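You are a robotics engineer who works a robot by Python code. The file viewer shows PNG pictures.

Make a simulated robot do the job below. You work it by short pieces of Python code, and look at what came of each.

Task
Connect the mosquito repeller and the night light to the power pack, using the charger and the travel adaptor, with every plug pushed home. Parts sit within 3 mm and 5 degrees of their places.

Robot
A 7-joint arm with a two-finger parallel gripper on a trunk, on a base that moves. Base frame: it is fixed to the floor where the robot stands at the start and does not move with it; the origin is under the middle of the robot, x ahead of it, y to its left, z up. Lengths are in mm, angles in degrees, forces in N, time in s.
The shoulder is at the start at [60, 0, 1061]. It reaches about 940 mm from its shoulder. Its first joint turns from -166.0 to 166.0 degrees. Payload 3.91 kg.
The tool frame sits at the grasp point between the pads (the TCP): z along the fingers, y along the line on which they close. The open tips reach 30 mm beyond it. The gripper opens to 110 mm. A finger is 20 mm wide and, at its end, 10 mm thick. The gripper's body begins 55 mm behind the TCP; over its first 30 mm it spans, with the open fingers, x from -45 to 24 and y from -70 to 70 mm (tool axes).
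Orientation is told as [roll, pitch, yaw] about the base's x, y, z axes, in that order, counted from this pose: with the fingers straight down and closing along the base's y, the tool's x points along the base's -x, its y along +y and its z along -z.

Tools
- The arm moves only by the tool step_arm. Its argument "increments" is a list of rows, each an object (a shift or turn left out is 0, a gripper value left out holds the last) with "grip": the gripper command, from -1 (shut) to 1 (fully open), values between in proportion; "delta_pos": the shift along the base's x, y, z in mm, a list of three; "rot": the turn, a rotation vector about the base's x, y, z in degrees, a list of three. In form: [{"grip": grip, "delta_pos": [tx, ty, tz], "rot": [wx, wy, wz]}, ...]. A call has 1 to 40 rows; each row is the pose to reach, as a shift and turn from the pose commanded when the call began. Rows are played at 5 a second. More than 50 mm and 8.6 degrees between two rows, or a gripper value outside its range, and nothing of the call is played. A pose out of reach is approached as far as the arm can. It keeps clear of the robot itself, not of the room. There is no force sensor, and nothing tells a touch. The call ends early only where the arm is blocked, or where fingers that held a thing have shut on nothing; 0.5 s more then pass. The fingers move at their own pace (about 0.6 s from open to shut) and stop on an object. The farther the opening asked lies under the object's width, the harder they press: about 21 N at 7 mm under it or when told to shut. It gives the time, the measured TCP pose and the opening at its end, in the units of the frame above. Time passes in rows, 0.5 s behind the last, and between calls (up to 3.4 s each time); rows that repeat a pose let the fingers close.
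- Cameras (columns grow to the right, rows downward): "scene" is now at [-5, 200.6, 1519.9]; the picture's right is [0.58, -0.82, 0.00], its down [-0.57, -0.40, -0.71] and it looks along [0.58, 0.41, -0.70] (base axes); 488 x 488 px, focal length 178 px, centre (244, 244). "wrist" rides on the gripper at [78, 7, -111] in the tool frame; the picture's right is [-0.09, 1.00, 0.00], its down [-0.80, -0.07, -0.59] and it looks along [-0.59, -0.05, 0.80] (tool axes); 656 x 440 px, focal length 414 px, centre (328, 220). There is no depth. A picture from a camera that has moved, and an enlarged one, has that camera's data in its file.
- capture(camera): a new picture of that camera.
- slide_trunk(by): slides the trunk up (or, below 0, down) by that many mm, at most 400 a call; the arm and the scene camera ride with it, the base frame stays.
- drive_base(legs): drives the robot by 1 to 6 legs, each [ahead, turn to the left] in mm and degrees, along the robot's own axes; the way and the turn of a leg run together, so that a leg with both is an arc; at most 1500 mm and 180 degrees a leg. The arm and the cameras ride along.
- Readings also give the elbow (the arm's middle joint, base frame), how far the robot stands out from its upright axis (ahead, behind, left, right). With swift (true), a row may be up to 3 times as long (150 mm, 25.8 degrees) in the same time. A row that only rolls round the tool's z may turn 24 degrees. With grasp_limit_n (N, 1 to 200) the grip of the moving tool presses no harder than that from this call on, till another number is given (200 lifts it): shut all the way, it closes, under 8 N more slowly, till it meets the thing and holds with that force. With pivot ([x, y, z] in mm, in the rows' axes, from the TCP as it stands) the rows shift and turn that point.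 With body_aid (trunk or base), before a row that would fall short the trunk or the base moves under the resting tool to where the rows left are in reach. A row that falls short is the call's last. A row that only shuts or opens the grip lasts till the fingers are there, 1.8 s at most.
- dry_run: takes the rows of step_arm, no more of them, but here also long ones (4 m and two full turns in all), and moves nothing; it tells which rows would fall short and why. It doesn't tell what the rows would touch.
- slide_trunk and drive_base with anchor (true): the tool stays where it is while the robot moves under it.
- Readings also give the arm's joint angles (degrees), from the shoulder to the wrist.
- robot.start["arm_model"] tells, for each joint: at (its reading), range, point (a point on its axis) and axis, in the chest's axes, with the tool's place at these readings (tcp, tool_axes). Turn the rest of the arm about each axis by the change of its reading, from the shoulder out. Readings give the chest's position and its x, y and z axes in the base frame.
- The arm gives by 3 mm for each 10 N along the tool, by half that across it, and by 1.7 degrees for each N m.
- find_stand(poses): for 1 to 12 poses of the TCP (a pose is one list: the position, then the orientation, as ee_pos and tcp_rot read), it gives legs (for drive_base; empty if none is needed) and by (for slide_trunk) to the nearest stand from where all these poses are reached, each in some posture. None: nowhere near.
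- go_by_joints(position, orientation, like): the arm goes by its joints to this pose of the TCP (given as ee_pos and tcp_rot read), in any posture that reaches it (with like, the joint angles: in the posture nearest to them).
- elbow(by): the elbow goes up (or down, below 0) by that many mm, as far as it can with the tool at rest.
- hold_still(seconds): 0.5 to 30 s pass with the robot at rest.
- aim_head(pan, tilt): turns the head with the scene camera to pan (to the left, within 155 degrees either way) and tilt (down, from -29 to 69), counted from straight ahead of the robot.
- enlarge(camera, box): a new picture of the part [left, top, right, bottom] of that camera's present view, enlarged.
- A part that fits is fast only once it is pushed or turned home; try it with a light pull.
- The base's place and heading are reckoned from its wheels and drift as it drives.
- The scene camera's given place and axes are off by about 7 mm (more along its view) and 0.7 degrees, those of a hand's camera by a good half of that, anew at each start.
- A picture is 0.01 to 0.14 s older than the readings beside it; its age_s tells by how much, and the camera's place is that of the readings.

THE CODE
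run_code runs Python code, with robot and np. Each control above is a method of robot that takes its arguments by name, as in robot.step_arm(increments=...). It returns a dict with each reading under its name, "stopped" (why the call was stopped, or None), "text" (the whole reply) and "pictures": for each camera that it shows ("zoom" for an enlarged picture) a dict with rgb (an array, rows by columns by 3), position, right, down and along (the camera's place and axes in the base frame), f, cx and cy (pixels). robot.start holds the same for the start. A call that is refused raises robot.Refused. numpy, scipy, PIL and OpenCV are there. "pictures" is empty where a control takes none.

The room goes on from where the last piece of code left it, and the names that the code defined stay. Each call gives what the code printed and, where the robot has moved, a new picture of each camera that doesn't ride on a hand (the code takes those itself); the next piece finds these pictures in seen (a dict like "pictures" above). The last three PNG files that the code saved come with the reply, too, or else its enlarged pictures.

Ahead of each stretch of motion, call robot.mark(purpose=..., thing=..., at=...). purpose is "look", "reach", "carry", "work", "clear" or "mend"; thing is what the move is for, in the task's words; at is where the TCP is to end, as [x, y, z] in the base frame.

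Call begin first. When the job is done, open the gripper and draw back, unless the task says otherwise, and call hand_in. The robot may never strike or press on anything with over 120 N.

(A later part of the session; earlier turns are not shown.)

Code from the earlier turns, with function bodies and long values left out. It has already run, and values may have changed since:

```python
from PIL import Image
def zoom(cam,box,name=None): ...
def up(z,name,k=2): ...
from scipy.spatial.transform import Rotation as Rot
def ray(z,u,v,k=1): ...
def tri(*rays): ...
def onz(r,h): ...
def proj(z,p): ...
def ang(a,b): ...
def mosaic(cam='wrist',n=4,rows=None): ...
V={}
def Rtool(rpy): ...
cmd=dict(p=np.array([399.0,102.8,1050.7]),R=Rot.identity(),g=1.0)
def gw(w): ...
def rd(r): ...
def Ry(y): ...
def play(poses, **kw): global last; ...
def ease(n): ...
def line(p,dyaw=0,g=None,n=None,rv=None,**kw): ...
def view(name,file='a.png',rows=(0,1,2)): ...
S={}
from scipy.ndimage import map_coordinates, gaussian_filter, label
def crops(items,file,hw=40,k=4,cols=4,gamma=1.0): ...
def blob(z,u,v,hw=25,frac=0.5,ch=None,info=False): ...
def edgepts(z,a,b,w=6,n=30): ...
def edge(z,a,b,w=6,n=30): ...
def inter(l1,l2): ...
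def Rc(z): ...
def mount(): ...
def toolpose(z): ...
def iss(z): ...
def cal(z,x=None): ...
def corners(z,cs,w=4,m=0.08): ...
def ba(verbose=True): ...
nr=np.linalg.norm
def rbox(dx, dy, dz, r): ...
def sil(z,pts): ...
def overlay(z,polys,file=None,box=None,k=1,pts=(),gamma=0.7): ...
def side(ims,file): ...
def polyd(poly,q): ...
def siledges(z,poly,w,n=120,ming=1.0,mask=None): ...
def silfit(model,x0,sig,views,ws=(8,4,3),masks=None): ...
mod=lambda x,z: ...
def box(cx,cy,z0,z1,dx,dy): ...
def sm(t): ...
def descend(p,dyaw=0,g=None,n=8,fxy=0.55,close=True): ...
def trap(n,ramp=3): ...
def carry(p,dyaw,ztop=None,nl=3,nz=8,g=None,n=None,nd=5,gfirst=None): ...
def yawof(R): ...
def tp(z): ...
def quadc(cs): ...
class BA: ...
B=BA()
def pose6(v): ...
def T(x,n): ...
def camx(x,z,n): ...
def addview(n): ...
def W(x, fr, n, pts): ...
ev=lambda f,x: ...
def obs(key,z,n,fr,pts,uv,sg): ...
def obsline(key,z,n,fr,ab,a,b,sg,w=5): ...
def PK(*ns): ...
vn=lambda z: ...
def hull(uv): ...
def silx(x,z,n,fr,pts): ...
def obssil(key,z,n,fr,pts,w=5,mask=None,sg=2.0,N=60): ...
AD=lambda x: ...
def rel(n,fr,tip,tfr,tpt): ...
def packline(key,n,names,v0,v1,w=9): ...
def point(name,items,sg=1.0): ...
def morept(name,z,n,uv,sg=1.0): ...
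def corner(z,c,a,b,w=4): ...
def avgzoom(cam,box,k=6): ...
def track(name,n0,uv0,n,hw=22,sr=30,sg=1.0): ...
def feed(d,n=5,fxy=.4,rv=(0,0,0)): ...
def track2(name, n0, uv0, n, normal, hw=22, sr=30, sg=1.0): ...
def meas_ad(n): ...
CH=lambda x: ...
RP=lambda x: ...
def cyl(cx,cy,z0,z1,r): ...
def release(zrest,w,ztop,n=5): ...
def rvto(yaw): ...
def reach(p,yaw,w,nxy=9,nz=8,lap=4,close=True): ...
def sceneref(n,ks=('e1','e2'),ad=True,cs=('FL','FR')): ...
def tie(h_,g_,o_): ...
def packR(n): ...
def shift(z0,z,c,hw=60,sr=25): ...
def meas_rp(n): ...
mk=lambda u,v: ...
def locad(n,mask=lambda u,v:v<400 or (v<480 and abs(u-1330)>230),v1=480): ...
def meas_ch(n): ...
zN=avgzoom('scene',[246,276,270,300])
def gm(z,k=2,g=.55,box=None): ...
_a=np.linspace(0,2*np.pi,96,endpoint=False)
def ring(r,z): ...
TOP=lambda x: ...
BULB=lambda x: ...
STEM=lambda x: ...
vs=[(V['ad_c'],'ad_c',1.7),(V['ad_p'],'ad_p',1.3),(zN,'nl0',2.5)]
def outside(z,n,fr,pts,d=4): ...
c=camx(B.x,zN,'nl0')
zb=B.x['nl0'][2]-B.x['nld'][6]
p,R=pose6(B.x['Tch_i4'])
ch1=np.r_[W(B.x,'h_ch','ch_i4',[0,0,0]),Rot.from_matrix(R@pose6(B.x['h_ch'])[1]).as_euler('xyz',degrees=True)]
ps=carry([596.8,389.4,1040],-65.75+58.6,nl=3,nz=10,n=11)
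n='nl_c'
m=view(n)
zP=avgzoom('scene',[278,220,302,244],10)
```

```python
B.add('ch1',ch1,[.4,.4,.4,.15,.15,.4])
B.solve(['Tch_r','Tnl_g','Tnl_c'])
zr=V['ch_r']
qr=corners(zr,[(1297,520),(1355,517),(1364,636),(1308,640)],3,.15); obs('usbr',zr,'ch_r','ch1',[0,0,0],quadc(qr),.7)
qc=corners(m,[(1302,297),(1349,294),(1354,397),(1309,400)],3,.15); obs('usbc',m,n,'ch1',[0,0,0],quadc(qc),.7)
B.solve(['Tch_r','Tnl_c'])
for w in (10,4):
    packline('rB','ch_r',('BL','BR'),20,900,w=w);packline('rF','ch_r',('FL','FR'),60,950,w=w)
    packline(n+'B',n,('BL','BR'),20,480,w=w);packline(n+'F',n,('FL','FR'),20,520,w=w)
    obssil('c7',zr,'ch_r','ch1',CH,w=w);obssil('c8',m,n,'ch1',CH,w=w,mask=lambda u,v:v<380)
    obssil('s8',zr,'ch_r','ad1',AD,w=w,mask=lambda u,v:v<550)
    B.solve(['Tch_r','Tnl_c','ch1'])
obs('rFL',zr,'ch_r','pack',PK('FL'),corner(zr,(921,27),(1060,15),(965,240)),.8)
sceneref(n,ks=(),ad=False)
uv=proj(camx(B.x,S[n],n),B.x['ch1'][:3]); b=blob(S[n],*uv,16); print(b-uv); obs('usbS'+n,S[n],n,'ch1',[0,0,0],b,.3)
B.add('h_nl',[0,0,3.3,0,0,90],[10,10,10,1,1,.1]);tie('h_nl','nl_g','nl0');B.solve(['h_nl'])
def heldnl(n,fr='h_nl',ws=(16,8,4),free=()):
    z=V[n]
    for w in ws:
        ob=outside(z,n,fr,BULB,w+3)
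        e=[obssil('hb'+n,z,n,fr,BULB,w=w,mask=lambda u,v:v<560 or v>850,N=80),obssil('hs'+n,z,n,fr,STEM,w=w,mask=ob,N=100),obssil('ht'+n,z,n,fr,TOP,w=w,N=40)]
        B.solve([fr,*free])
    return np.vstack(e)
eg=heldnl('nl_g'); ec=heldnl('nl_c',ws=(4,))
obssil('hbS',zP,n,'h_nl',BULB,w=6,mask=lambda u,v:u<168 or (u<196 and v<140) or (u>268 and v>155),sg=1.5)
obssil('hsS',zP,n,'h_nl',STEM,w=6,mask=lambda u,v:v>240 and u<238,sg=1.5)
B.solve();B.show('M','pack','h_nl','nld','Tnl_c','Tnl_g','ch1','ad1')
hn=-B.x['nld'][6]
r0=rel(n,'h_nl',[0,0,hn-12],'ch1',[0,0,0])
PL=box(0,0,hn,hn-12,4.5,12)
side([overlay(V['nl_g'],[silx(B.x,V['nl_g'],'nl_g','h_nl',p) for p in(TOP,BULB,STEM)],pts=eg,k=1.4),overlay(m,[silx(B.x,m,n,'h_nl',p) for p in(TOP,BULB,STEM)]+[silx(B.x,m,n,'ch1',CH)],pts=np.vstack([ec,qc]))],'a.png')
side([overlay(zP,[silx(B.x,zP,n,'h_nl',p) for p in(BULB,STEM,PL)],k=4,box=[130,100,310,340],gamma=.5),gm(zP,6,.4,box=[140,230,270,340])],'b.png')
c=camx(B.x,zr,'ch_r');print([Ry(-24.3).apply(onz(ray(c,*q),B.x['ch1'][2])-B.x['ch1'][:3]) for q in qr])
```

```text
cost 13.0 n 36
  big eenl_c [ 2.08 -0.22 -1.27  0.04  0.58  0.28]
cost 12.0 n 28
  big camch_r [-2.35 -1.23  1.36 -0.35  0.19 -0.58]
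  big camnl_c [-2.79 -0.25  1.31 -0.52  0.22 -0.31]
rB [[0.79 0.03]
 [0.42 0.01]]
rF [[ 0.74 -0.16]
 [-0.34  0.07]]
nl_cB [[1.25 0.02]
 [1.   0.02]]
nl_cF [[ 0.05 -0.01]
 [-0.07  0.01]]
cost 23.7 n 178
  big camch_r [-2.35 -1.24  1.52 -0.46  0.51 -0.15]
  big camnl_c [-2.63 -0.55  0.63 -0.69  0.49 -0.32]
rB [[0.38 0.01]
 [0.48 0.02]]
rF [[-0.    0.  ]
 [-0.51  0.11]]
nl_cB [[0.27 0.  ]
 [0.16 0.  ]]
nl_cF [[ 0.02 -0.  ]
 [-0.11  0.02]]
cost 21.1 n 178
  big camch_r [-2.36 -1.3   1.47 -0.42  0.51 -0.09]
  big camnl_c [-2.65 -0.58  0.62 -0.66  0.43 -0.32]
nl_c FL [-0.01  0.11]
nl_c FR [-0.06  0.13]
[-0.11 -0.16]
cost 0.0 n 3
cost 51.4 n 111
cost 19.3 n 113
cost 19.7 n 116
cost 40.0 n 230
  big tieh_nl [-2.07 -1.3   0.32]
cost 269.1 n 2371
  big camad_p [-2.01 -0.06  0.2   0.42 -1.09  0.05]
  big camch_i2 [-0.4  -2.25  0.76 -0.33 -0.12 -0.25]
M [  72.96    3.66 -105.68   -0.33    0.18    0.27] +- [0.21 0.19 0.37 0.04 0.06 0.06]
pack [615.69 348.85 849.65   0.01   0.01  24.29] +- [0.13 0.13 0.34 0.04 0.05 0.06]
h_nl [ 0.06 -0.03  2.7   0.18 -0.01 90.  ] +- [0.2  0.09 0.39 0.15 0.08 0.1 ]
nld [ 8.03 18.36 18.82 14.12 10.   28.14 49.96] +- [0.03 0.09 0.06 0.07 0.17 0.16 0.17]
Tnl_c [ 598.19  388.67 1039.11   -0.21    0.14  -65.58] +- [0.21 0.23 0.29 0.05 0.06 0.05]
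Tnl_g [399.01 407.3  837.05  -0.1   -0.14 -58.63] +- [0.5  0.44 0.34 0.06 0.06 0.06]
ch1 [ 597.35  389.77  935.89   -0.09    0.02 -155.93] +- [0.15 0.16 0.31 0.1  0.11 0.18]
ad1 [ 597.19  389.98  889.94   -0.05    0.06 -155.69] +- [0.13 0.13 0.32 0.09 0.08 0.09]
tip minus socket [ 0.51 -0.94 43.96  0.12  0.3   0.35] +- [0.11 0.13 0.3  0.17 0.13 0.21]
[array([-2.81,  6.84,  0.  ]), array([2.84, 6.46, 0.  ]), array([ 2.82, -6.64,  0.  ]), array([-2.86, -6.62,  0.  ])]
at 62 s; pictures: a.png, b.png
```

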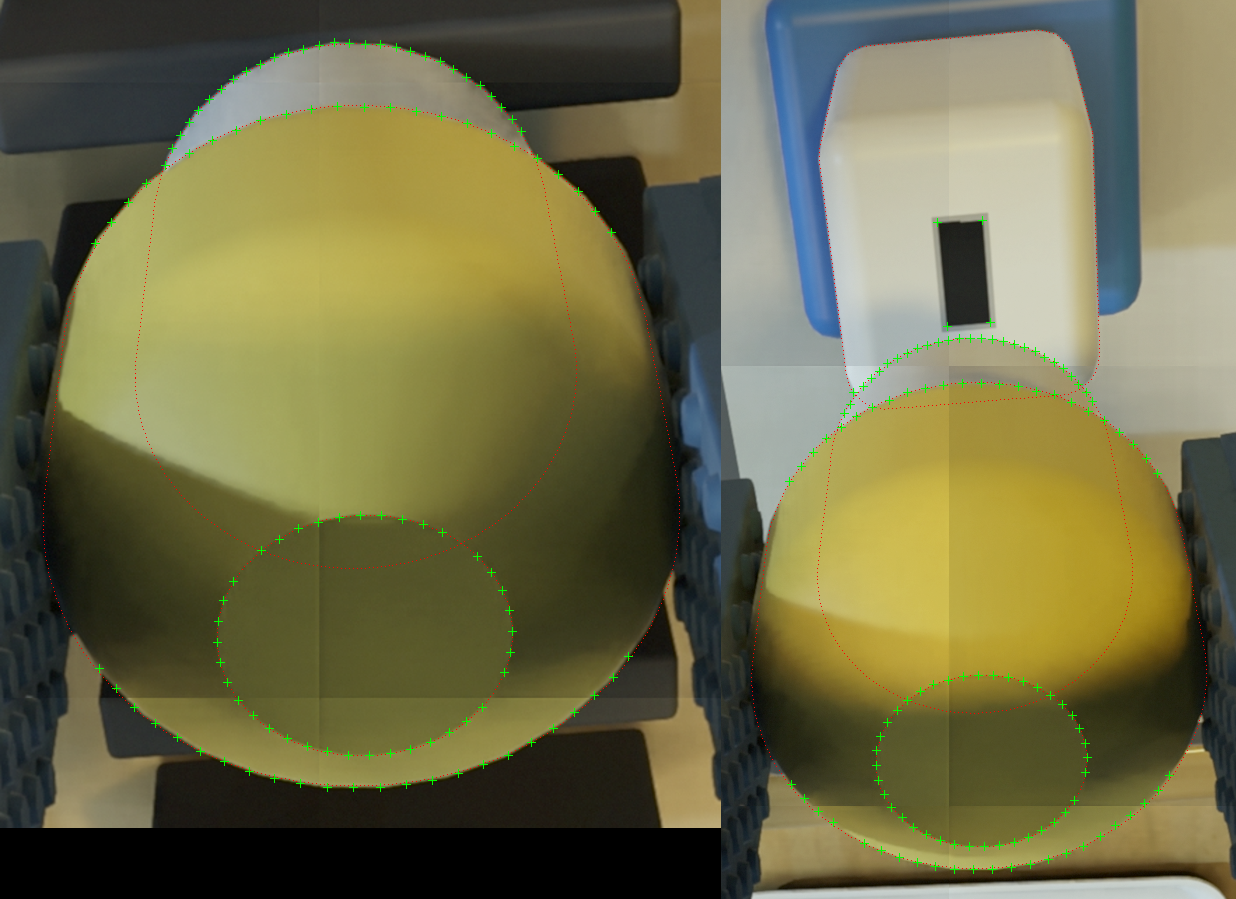

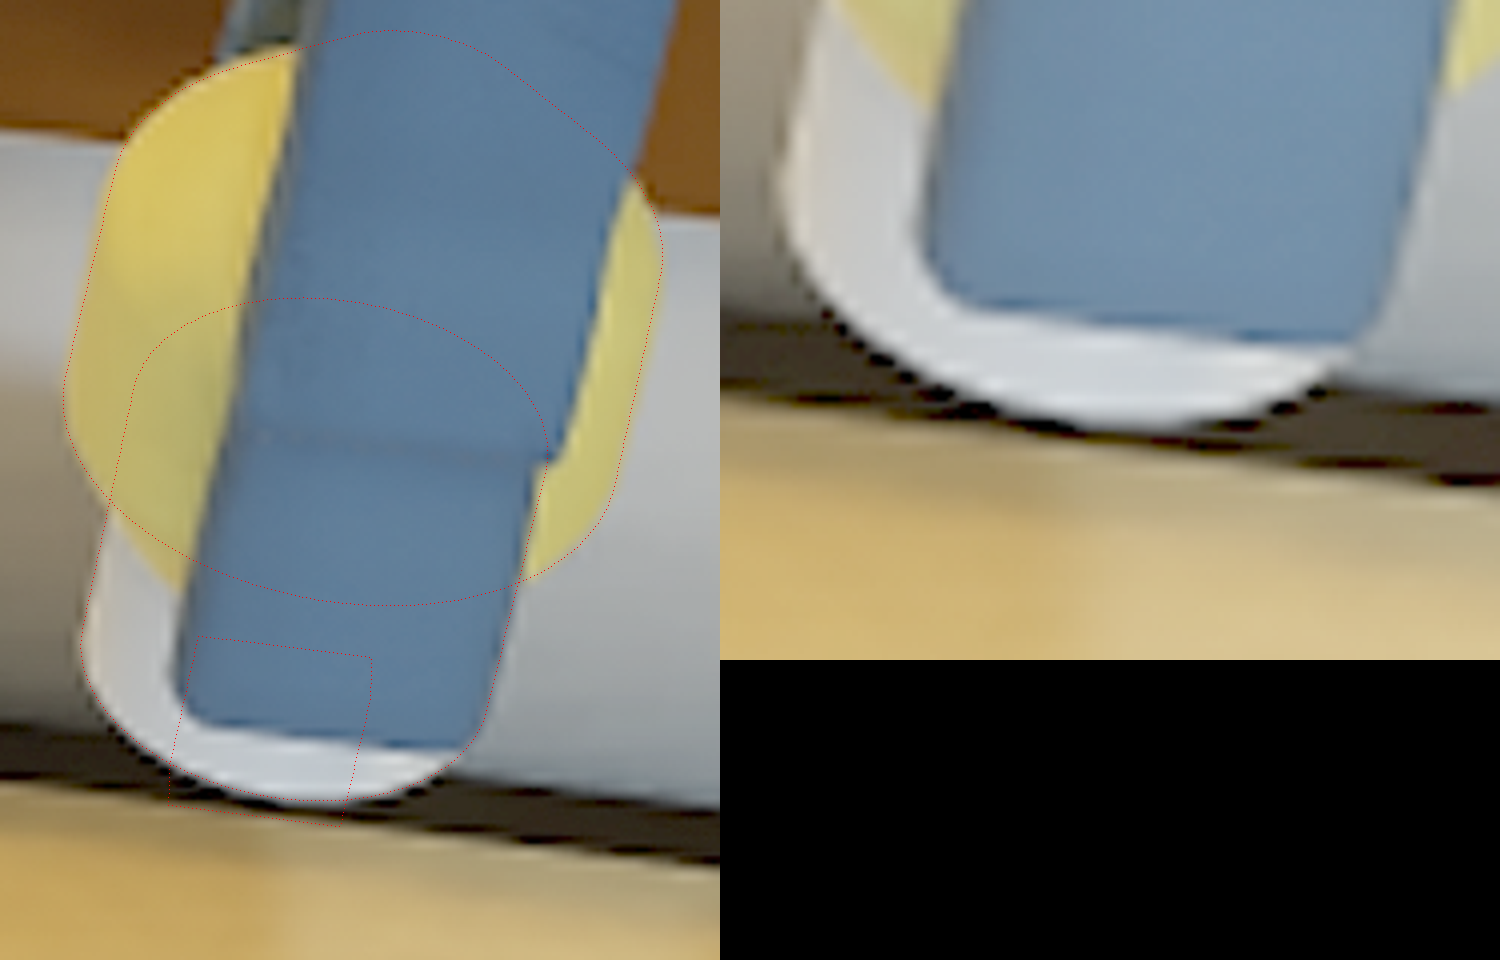

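```python
line(cmd['p']+[-r0[0]+.1,-r0[1]-.2,-r0[2]+4.2],rv=[-.05,-.15,-.2],n=7)
n='nl_p'
m=view(n); tp(m); addview(n)
S[n]=zoom('scene',[245,200,325,280]); sceneref(n,ks=(),ad=False)
def locch(n):
    B.solve(['T'+n],show=9); z=V[n]
    for w in (20,8,4):
        u=proj(camx(B.x,z,n),W(B.x,'pack',n,PK('FL','BL')(B.x)))
        packline(n+'B',n,('BL','BR'),max(20,u[1,1]+30),480,w=w);packline(n+'F',n,('FL','FR'),max(20,u[0,1]+30),520,w=w)
        B.solve(['T'+n],show=9)
        e=[obssil('sa'+n,z,n,'ad1',AD,w=w,mask=lambda u,v:v<400,N=80,sg=1.5),obssil('sc'+n,z,n,'ch1',CH,w=w,mask=lambda u,v:v<470,N=90,sg=1.5)]; B.solve(['T'+n],show=9)
    return np.vstack(e)
e=locch(n)
print('slip',shift(V['nl_c'],m,(1345,900),70))
r0=rel(n,'h_nl',[0,0,hn-12],'ch1',[0,0,0])
zQ=avgzoom('scene',[275,225,299,249],10)
side([overlay(zQ,[silx(B.x,zQ,n,'h_nl',p) for p in(STEM,PL)],k=5,box=[150,210,310,380],gamma=.8),gm(zQ,5,.8,box=[150,210,310,380])],'b.png')
```

```text
t 63.9 stopped None cmd [ 596.39  390.14 1000.24] [  0.12  -0.11 -65.95] 
    {'ee_pos': [596.2, 390.2, 1000.1], 'tcp_rot': [0.3, 0.2, -66.1], 'width': 36.4, 'joint angles': [-38.5, 50.5, -5.4, 57.0, 4.5, 72.4, 99.8], 'chest position': [0.6, 0.2, 1061.9]}
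tool by camera [597.48 390.21 998.75] [  0.41   0.18 -66.01]
nl_p FL [ 0.04 -0.03]
nl_p FR [-0.06 -0.17]
cost 1.6 n 12
nl_pB [[3.12 0.07]
 [2.59 0.06]]
nl_pF [[ 4.62 -0.94]
 [ 3.7  -0.75]]
cost 2.4 n 16
cost 10.9 n 119
nl_pB [[0.3  0.01]
 [0.29 0.01]]
nl_pF [[ 0.43 -0.09]
 [ 0.14 -0.03]]
cost 10.9 n 119
cost 12.1 n 119
nl_pB [[0.29 0.01]
 [0.27 0.01]]
nl_pF [[ 0.47 -0.1 ]
 [ 0.17 -0.04]]
cost 12.1 n 119
cost 8.7 n 118
slip [-14.56  -4.17   0.24]
tip minus socket [-0.46  0.78  4.96  0.31 -0.12 -0.14] +- [0.04 0.07 0.17 0.05 0.04 0.04]
at 64 s; pictures: scene, a.png, b.png
```

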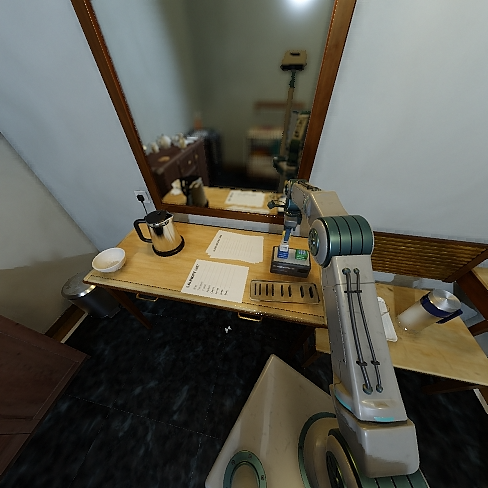

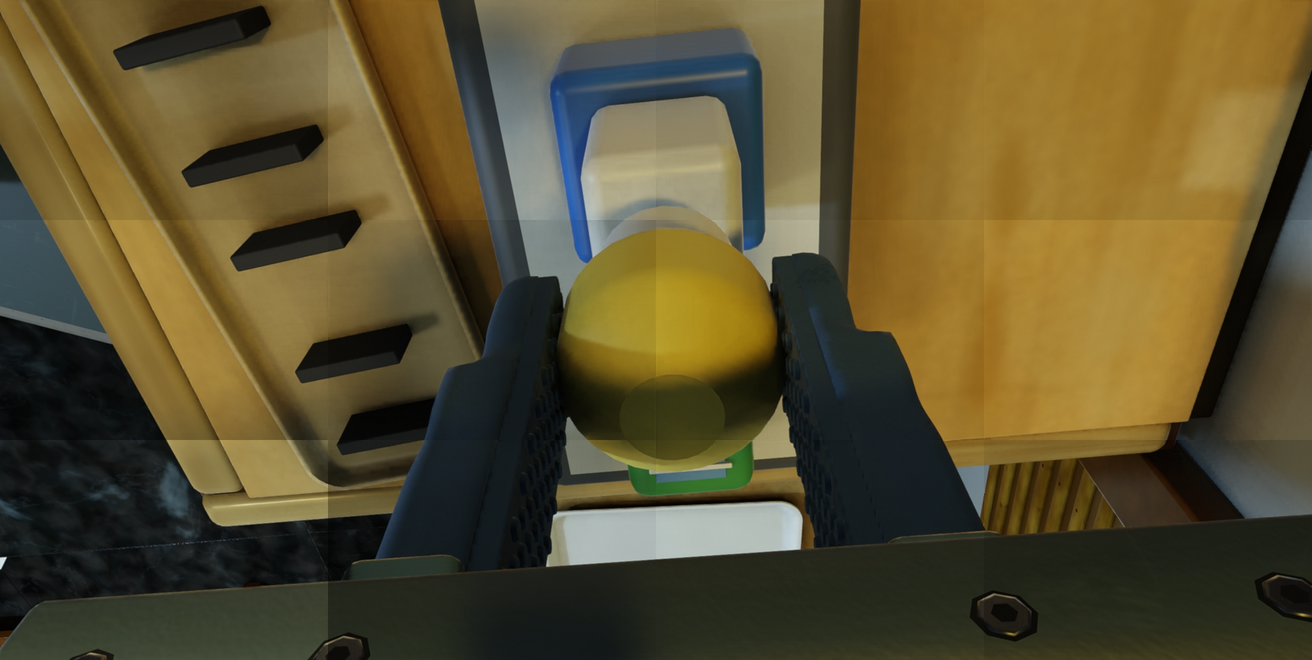

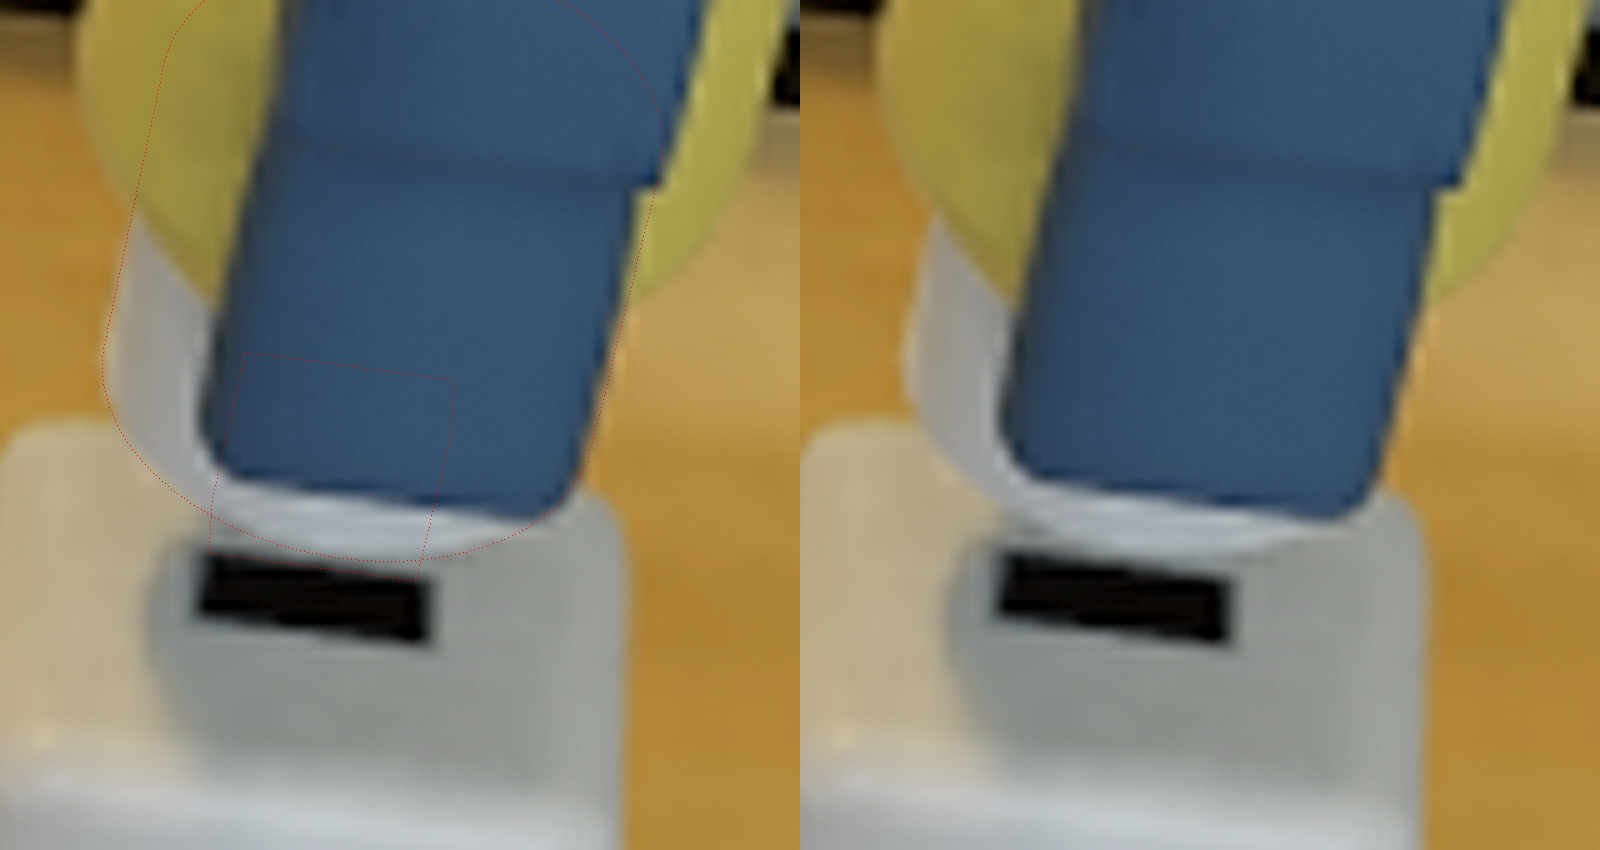

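```python
a=zQ['rgb'][300:350,175:255].astype(float); lo,hi=95,165
im1=Image.fromarray((np.clip((a-lo)/(hi-lo),0,1)*255).astype(np.uint8)).resize((800,500),Image.BICUBIC)
a=zP['rgb'][275:325,160:240].astype(float); lo,hi=0,70
im2=Image.fromarray((np.clip((a-lo)/(hi-lo),0,1)*255).astype(np.uint8)).resize((800,500),Image.BICUBIC)
side([im1,im2],'a.png')
zw=avgzoom('wrist',[270,95,400,245],6)
def radial(z,n,fr,r,h_,a0,a1):
    c=camx(B.x,z,n); A=np.radians(np.arange(a0,a1,.5)); rr=r+np.arange(-.7,.701,.02)
    P_=np.stack([np.outer(np.cos(A),rr),np.outer(np.sin(A),rr),np.full((len(A),len(rr)),h_)],-1)
    uv=proj(c,W(B.x,fr,n,P_.reshape(-1,3))).reshape(len(A),len(rr),2)
    pr=np.stack([map_coordinates(z['rgb'][...,i],[uv[...,1]-.5,uv[...,0]-.5],order=1,output=float) for i in range(3)],-1)
    g=nr(np.gradient(gaussian_filter(pr,(1,3,0)),axis=1),axis=2)**3
    e=(g*rr).sum(1)/g.sum(1); e=e-gaussian_filter(e,16,mode='nearest')
    out=[]
    for N in range(12,66):
        s_=(e*np.exp(1j*N*A)).mean(); out.append((round(abs(s_)*2,4),N,round(float(np.degrees(np.angle(s_))/N),2)))
    return sorted(out)[::-1][:3],[o for o in out if o[1] in(24,28,32,36,40,48)]
d=B.x['nld']
for z,n_ in [(V['nl_g'],'nl_g'),(zw,n)]:
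    print('stem',radial(z,n_,'h_nl',d[3],-d[6],32,148)); print('bulb low',radial(z,n_,'h_nl',d[2],-d[5],30,150)); print('bulb up',radial(z,n_,'h_nl',d[1],-d[4],205,335)); print('top',radial(z,n_,'h_nl',d[0],0,0,360))
overlay(zw,[silx(B.x,zw,n,'h_nl',p) for p in(TOP,BULB,STEM)],'b.png',k=2.2)
```

```text
stem ([(np.float64(0.0433), 24, -0.38), (np.float64(0.0387), 25, 3.22), (np.float64(0.0361), 23, -4.28)], [(np.float64(0.0433), 24, -0.38), (np.float64(0.0023), 28, -4.88), (np.float64(0.0057), 32, -0.04), (np.float64(0.0067), 36, -4.67), (np.float64(0.0054), 40, -1.0), (np.float64(0.0062), 48, -0.59)])
bulb low ([(np.float64(0.0405), 28, 0.95), (np.float64(0.0401), 27, -1.66), (np.float64(0.0369), 16, 9.24)], [(np.float64(0.0101), 24, 6.51), (np.float64(0.0405), 28, 0.95), (np.float64(0.0297), 32, -2.8), (np.float64(0.024), 36, 1.97), (np.float64(0.0038), 40, -2.26), (np.float64(0.0292), 48, 0.85)])
bulb up ([(np.float64(0.045), 29, -2.94), (np.float64(0.0387), 28, 0.47), (np.float64(0.0315), 30, 5.64)], [(np.float64(0.0099), 24, -6.58), (np.float64(0.0387), 28, 0.47), (np.float64(0.0086), 32, -4.84), (np.float64(0.0107), 36, -1.18), (np.float64(0.0101), 40, 1.57), (np.float64(0.0094), 48, -1.44)])
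top ([(np.float64(0.0219), 23, -1.05), (np.float64(0.0164), 31, 3.53), (np.float64(0.0159), 37, -2.25)], [(np.float64(0.0046), 24, -2.89), (np.float64(0.0075), 28, -2.2), (np.float64(0.0156), 32, 0.98), (np.float64(0.0038), 36, -2.41), (np.float64(0.0118), 40, 3.89), (np.float64(0.0008), 48, 2.75)])
stem ([(np.float64(0.0395), 23, -3.59), (np.float64(0.0367), 24, 0.22), (np.float64(0.0299), 22, 8.1)], [(np.float64(0.0367), 24, 0.22), (np.float64(0.0089), 28, -1.86), (np.float64(0.0156), 32, -5.55), (np.float64(0.0233), 36, 2.24), (np.float64(0.0194), 40, -1.09), (np.float64(0.0099), 48, -0.37)])
bulb low ([(np.float64(0.0502), 28, 0.04), (np.float64(0.0444), 27, -3.36), (np.float64(0.0389), 29, 3.17)], [(np.float64(0.021), 24, -6.86), (np.float64(0.0502), 28, 0.04), (np.float64(0.016), 32, -4.72), (np.float64(0.0095), 36, 2.41), (np.float64(0.0109), 40, -0.08), (np.float64(0.0167), 48, 0.27)])
bulb up ([(np.float64(0.0638), 24, -7.24), (np.float64(0.0581), 23, -3.71), (np.float64(0.0554), 25, 3.65)], [(np.float64(0.0638), 24, -7.24), (np.float64(0.0123), 28, 1.16), (np.float64(0.0389), 32, -1.09), (np.float64(0.0396), 36, 1.83), (np.float64(0.0079), 40, -1.07), (np.float64(0.0252), 48, -1.96)])
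top ([(np.float64(0.0137), 28, -0.36), (np.float64(0.0102), 23, -0.27), (np.float64(0.0096), 14, -10.59)], [(np.float64(0.0058), 24, -1.96), (np.float64(0.0137), 28, -0.36), (np.float64(0.001), 32, -1.38), (np.float64(0.0067), 36, 3.55), (np.float64(0.0064), 40, -0.53), (np.float64(0.0027), 48, -1.61)])
at 64 s; pictures: a.png, b.png
```

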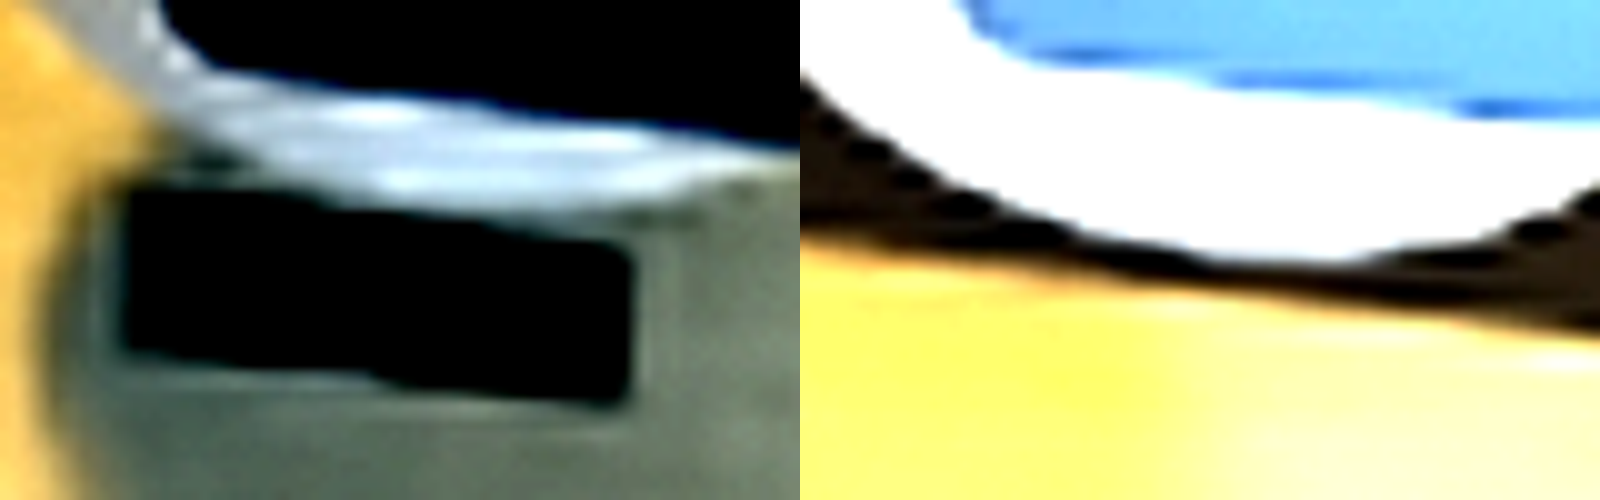

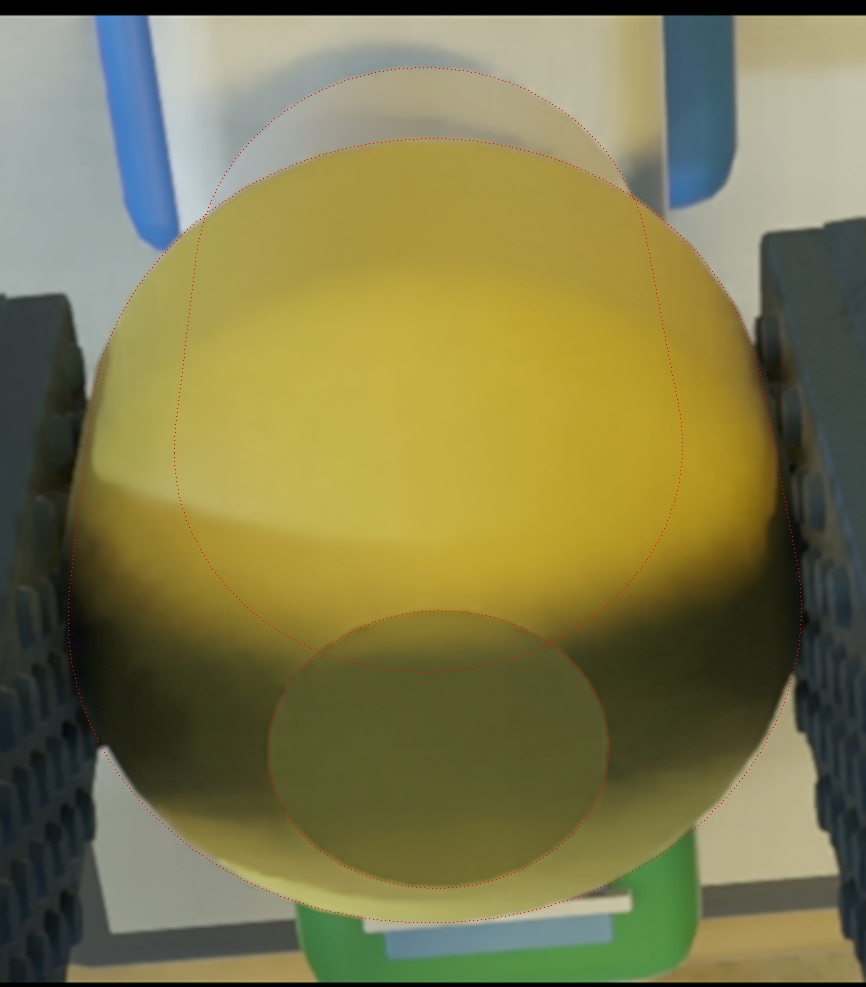

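```python
robot.mark(purpose='work',thing='night light',at=[597.2,389.7,983])
feed([0.4,-0.7,-9.5],n=6,fxy=.4)
def meas_nl(n):
    m=view(n); tp(m); addview(n); locch(n); B.show('T'+n)
    fr='h_'+n; B.add(fr,B.x['h_nl'],[3,1,3,2,2,.01]); heldnl(n,fr,ws=(12,4)); print('slip',B.x[fr]-B.x['h_nl'])
    up(zoom('scene',[268,224,316,272]),'b.png')
    return rel(n,fr,[0,0,hn],'ch1',[0,0,0])
r0=meas_nl('nl_i1')
```

```text
t 65.4 stopped None cmd [596.79 389.44 990.74] [  0.12  -0.11 -65.95] 
    {'ee_pos': [596.7, 389.3, 991.7], 'tcp_rot': [0.3, 0.2, -66.1], 'width': 36.4, 'joint angles': [-38.5, 50.9, -5.4, 57.6, 4.5, 71.3, 99.7], 'chest position': [0.5, 0.1, 1061.9]}
tool by camera [598.65 388.12 990.67] [  0.29   0.1  -65.92]
cost 2.9 n 12
nl_i1B [[-1.44 -0.03]
 [-0.64 -0.02]]
nl_i1F [[-0.39  0.08]
 [-0.03  0.01]]
cost 3.2 n 16
cost 28.5 n 116
nl_i1B [[0.1  0.  ]
 [0.55 0.01]]
nl_i1F [[ 0.4  -0.08]
 [ 0.36 -0.08]]
cost 28.5 n 116
cost 28.1 n 114
nl_i1B [[0.07 0.  ]
 [0.53 0.01]]
nl_i1F [[ 0.44 -0.09]
 [ 0.38 -0.08]]
cost 28.1 n 114
cost 24.0 n 113
Tnl_i1 [597.2  389.36 991.57   0.44   0.09 -66.02] +- [0.08 0.1  0.17 0.04 0.05 0.05]
cost 12.9 n 110
cost 5.9 n 113
slip [ 0.09  0.   -0.13  0.04 -0.01  0.  ]
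tip minus socket [ 0.13 -0.15  8.29  0.39 -0.31 -0.09] +- [0.06 0.07 0.13 0.09 0.09 0.01]
at 65 s; pictures: scene, a.png, b.png
```

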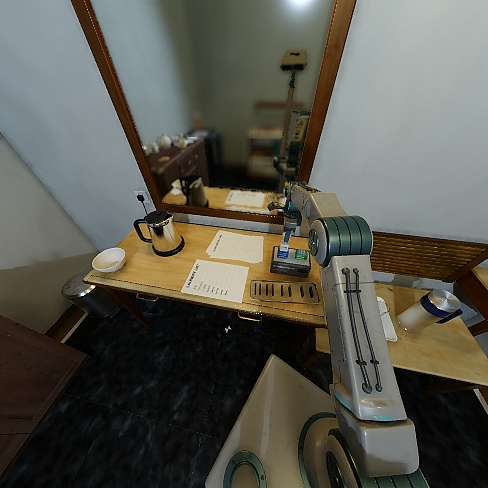

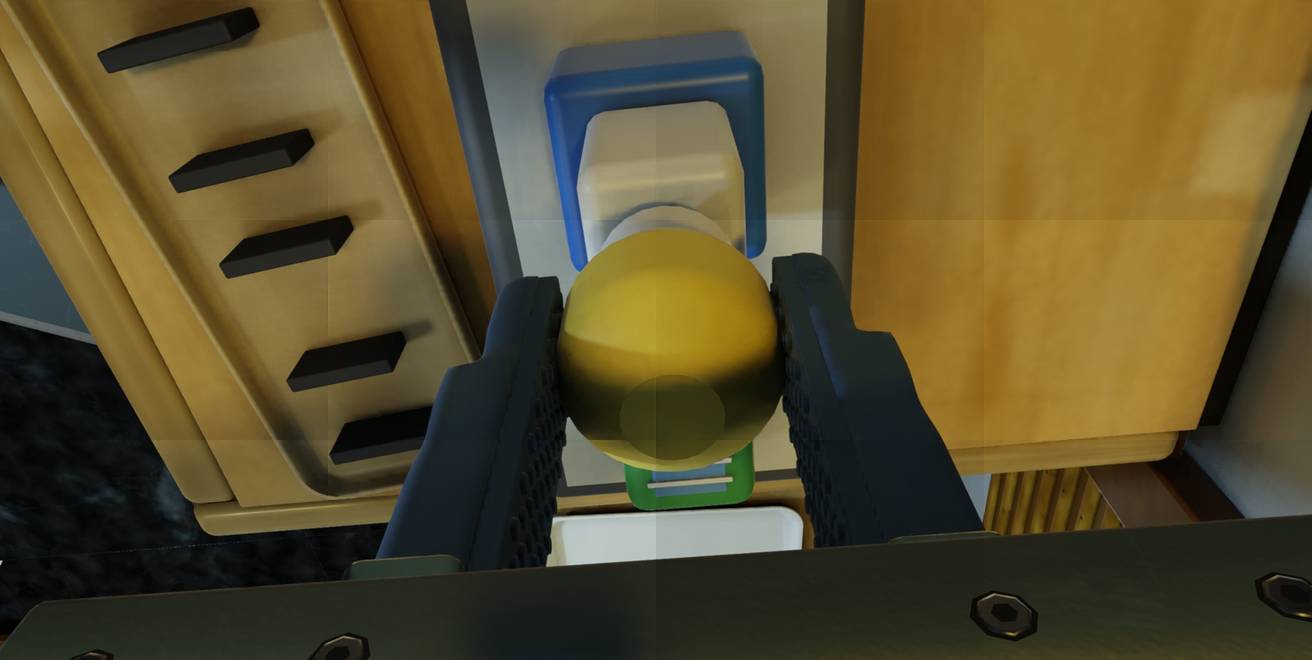

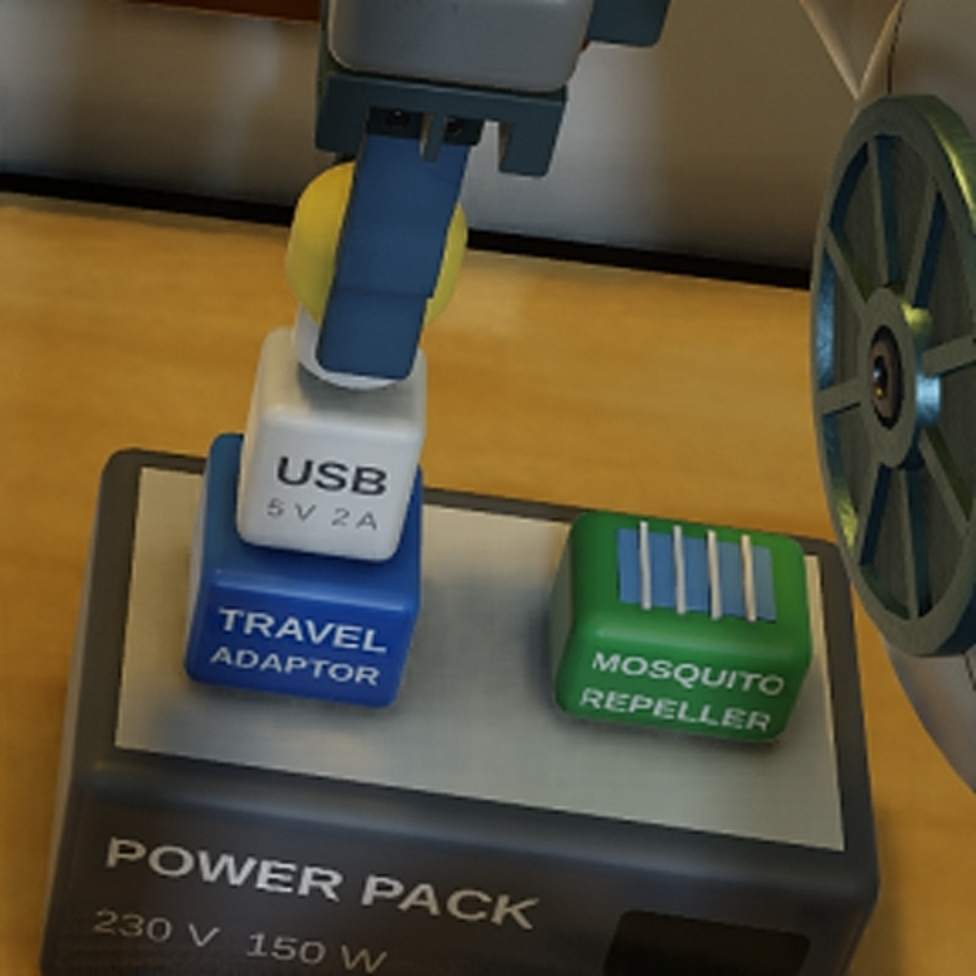

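```python
r=line(cmd['p']+[0,0,-7],n=3)
if r['ee_pos'][2]<988.5:
    line([cmd['p'][0],cmd['p'][1],982.9-8],n=4)
r0=meas_nl('nl_i2')
```

```text
t 66.2 stopped None cmd [596.79 389.44 983.74] [  0.12  -0.11 -65.95] 
    {'ee_pos': [596.6, 389.6, 987.6], 'tcp_rot': [0.5, 0.3, -66.2], 'width': 36.4, 'joint angles': [-38.5, 50.8, -5.4, 58.5, 4.5, 70.2, 99.6], 'chest position': [-0.2, 0.1, 1062.1]}
t 67.2 stopped None cmd [596.79 389.44 974.9 ] [  0.12  -0.11 -65.95] 
    {'ee_pos': [596.9, 390.7, 982.1], 'tcp_rot': [0.3, -0.2, -66.1], 'width': 36.4, 'joint angles': [-38.6, 51.5, -5.5, 58.2, 4.4, 70.1, 99.8], 'chest position': [-0.6, -1.0, 1060.5]}
tool by camera [596.83 389.44 982.06] [  0.38  -0.12 -66.04]
cost 0.6 n 12
nl_i2B [[-0.4  -0.01]
 [-0.25 -0.01]]
nl_i2F [[ 1.25 -0.27]
 [ 0.63 -0.14]]
cost 1.0 n 16
cost 9.4 n 107
nl_i2B [[-0.19 -0.01]
 [ 0.01  0.  ]]
nl_i2F [[ 0.02 -0.01]
 [-0.37  0.08]]
cost 9.4 n 107
cost 10.3 n 108
nl_i2B [[-0.11 -0.  ]
 [ 0.07  0.  ]]
nl_i2F [[ 0.06 -0.01]
 [-0.33  0.07]]
cost 10.3 n 108
cost 6.2 n 107
Tnl_i2 [597.01 389.9  982.76   0.34  -0.12 -66.07] +- [0.06 0.09 0.16 0.03 0.04 0.04]
cost 40.0 n 108
cost 9.5 n 109
slip [ 0.05  0.01 -0.13 -0.04 -0.01  0.  ]
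tip minus socket [-0.06  0.17 -0.52  0.08 -0.33 -0.15] +- [0.07 0.07 0.13 0.09 0.09 0.01]
at 67 s; pictures: scene, a.png, b.png
```

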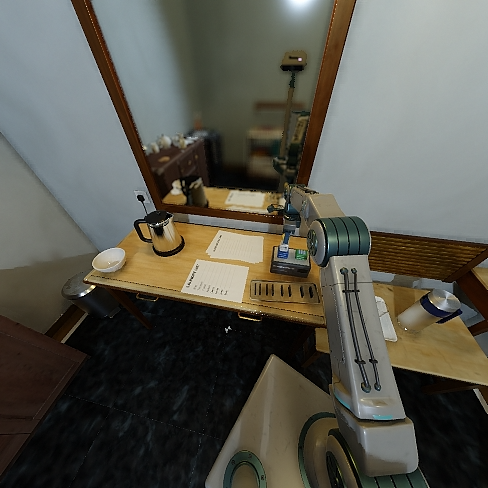

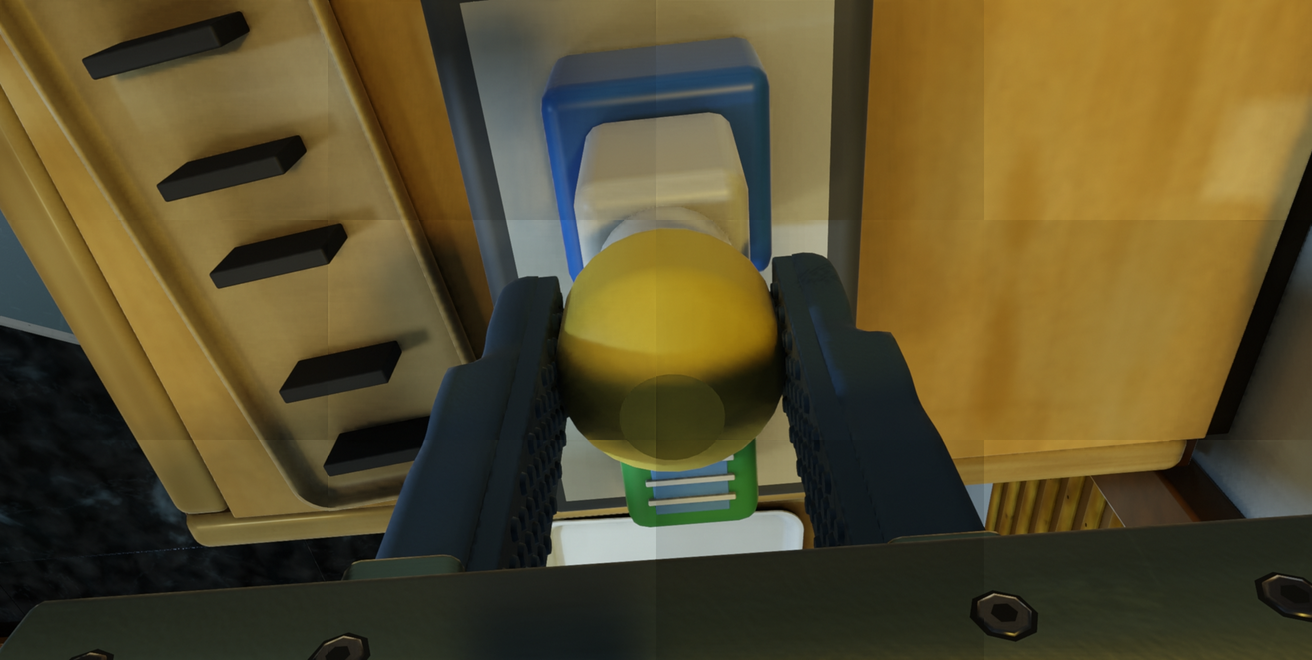

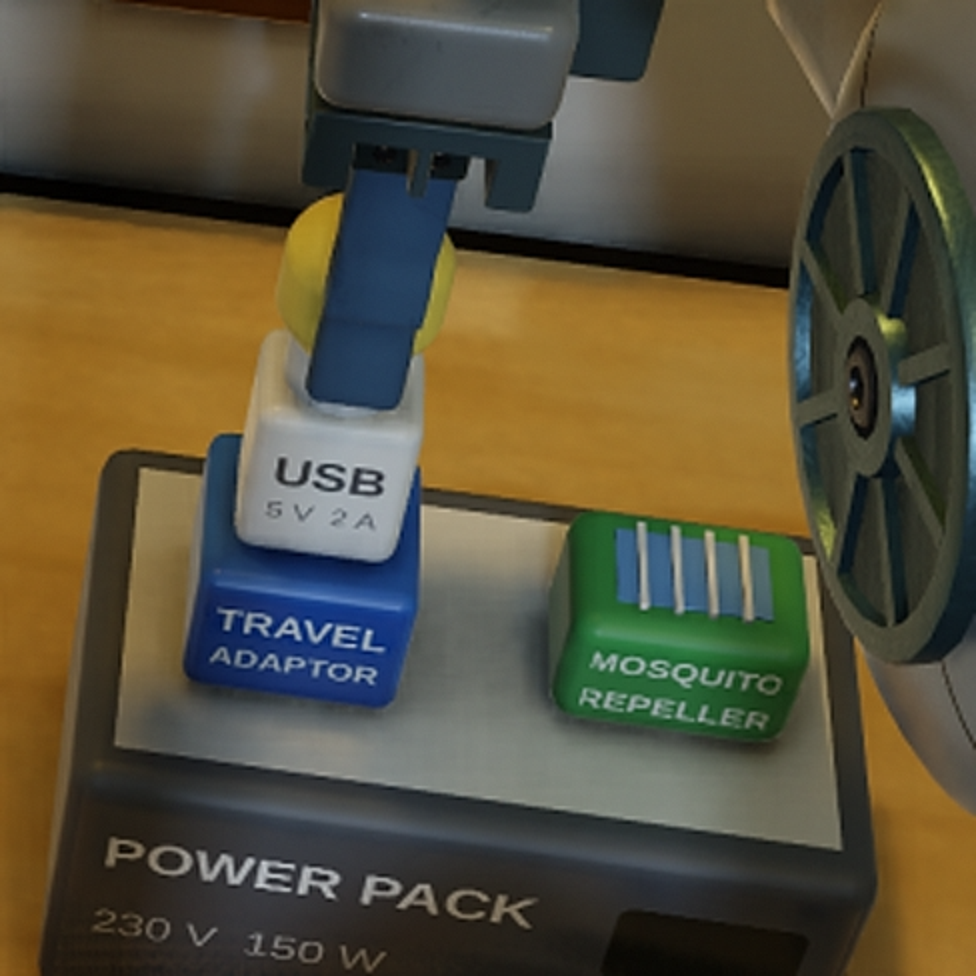

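```python
line([cmd['p'][0],cmd['p'][1],984.6],n=4)
r0=meas_nl('nl_i3')
```

```text
t 68.3 stopped None cmd [596.79 389.44 984.6 ] [  0.12  -0.11 -65.95] 
    {'ee_pos': [597.1, 390.9, 982.1], 'tcp_rot': [0.1, -0.1, -66.1], 'width': 36.4, 'joint angles': [-38.6, 51.4, -5.5, 58.1, 4.4, 70.5, 99.8], 'chest position': [-0.0, -0.9, 1060.7]}
tool by camera [597.34 389.84 982.05] [  0.13  -0.16 -66.11]
cost 0.3 n 12
nl_i3B [[2.31 0.07]
 [1.5  0.04]]
nl_i3F [[ 3.9  -0.83]
 [ 2.43 -0.52]]
cost 1.4 n 16
cost 9.7 n 107
nl_i3B [[ 0.09  0.  ]
 [-0.14 -0.  ]]
nl_i3F [[ 0.29 -0.06]
 [-0.41  0.09]]
cost 9.7 n 107
cost 10.8 n 108
nl_i3B [[ 0.13  0.  ]
 [-0.11 -0.  ]]
nl_i3F [[ 0.3  -0.06]
 [-0.4   0.08]]
cost 10.8 n 108
cost 6.2 n 107
Tnl_i3 [597.2  390.03 982.74   0.07  -0.14 -66.11] +- [0.06 0.09 0.16 0.03 0.04 0.05]
cost 63.3 n 110
cost 13.2 n 112
slip [ 0.02  0.02 -0.11 -0.07  0.    0.  ]
tip minus socket [-0.06  0.19 -0.53 -0.08 -0.11 -0.18] +- [0.07 0.07 0.13 0.09 0.09 0.01]
at 68 s; pictures: scene, a.png, b.png
```

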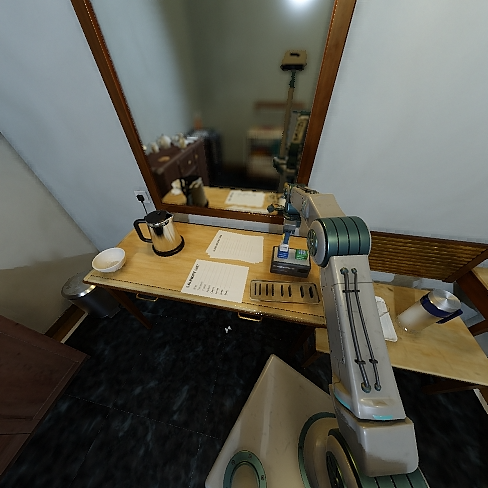

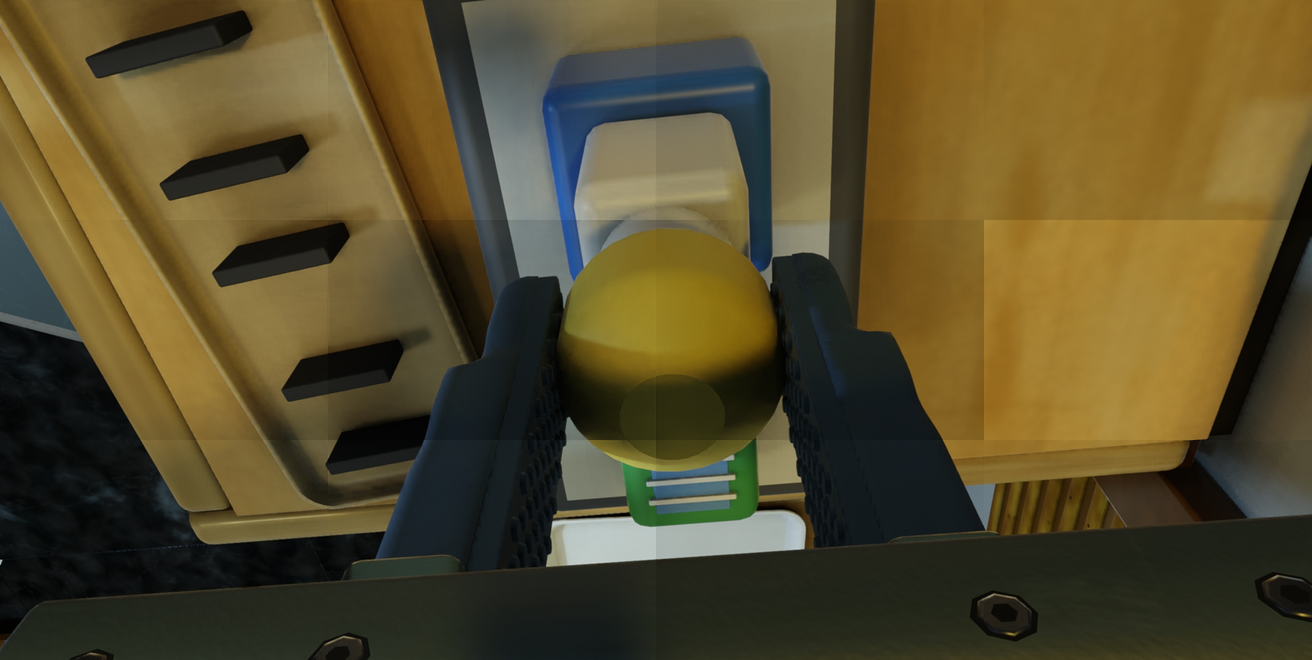

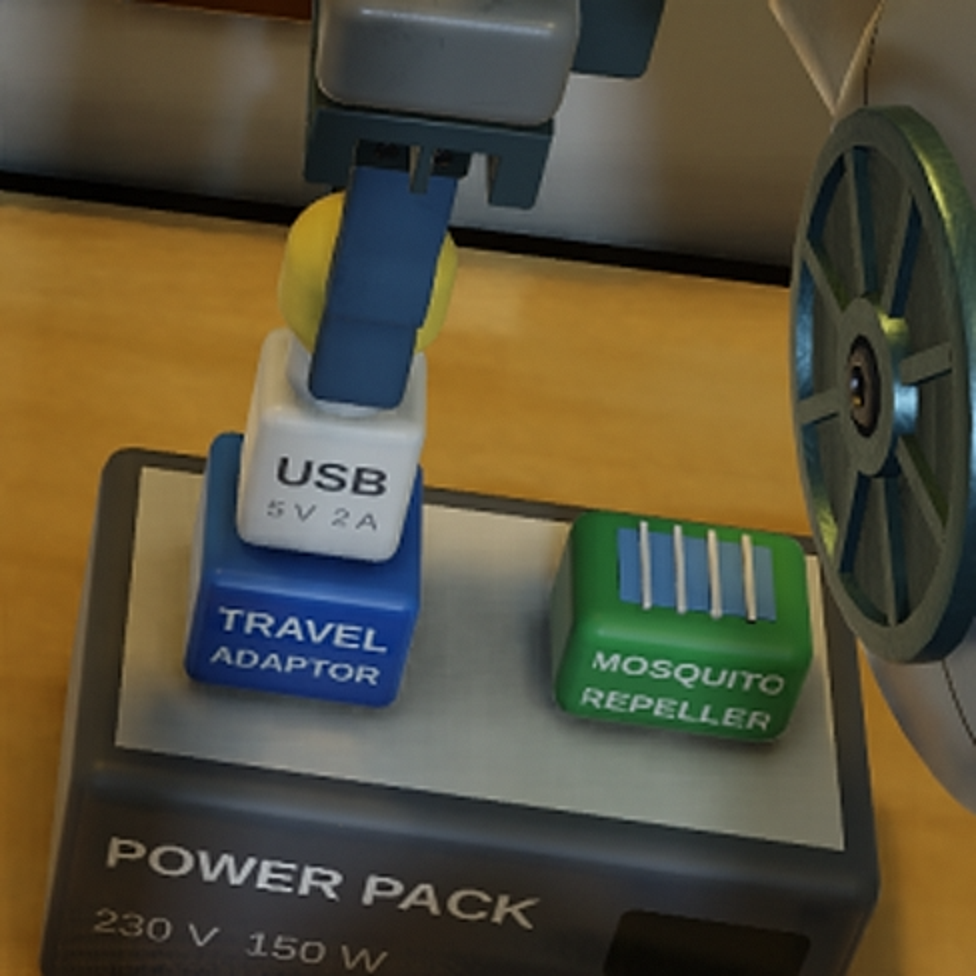

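```python
robot.mark(purpose='clear',thing='night light',at=[597,389.5,1100])
release(982.7,80,1100,n=8)
n='end';m=view(n); addview(n); S[n]=zoom('scene',[245,205,325,285]); sceneref(n,ks=(),ad=False); B.solve(['sn'+n,'T'+n])
zE=avgzoom('scene',[264,224,320,280])
up(zE,'b.png')
# ideal seated outlines, from the pack's sockets
seat=[AD(B.x)+[0,45,40.2],CH(B.x)+[0,45,86.2],BULB(B.x)+[0,45,136],STEM(B.x)+[0,45,136],RP(B.x)+[0,-45,36]]
overlay(zE,[silx(B.x,zE,n,'pack',p) for p in seat],'c.png',k=3)
```

```text
t 70.8 stopped None cmd [ 596.79  389.44 1100.  ] [  0.12  -0.11 -65.95] 
    {'ee_pos': [596.4, 389.7, 1098.4], 'tcp_rot': [0.1, -0.1, -66.1], 'width': 80.5, 'joint angles': [-38.3, 49.0, -5.9, 43.7, 4.3, 87.4, 100.2], 'chest position': [-0.3, -1.0, 1060.9]}
end FL [0.06 0.03]
end FR [-0.01 -0.  ]
cost 0.6 n 16
at 71 s; pictures: scene, a.png, b.png, c.png
```

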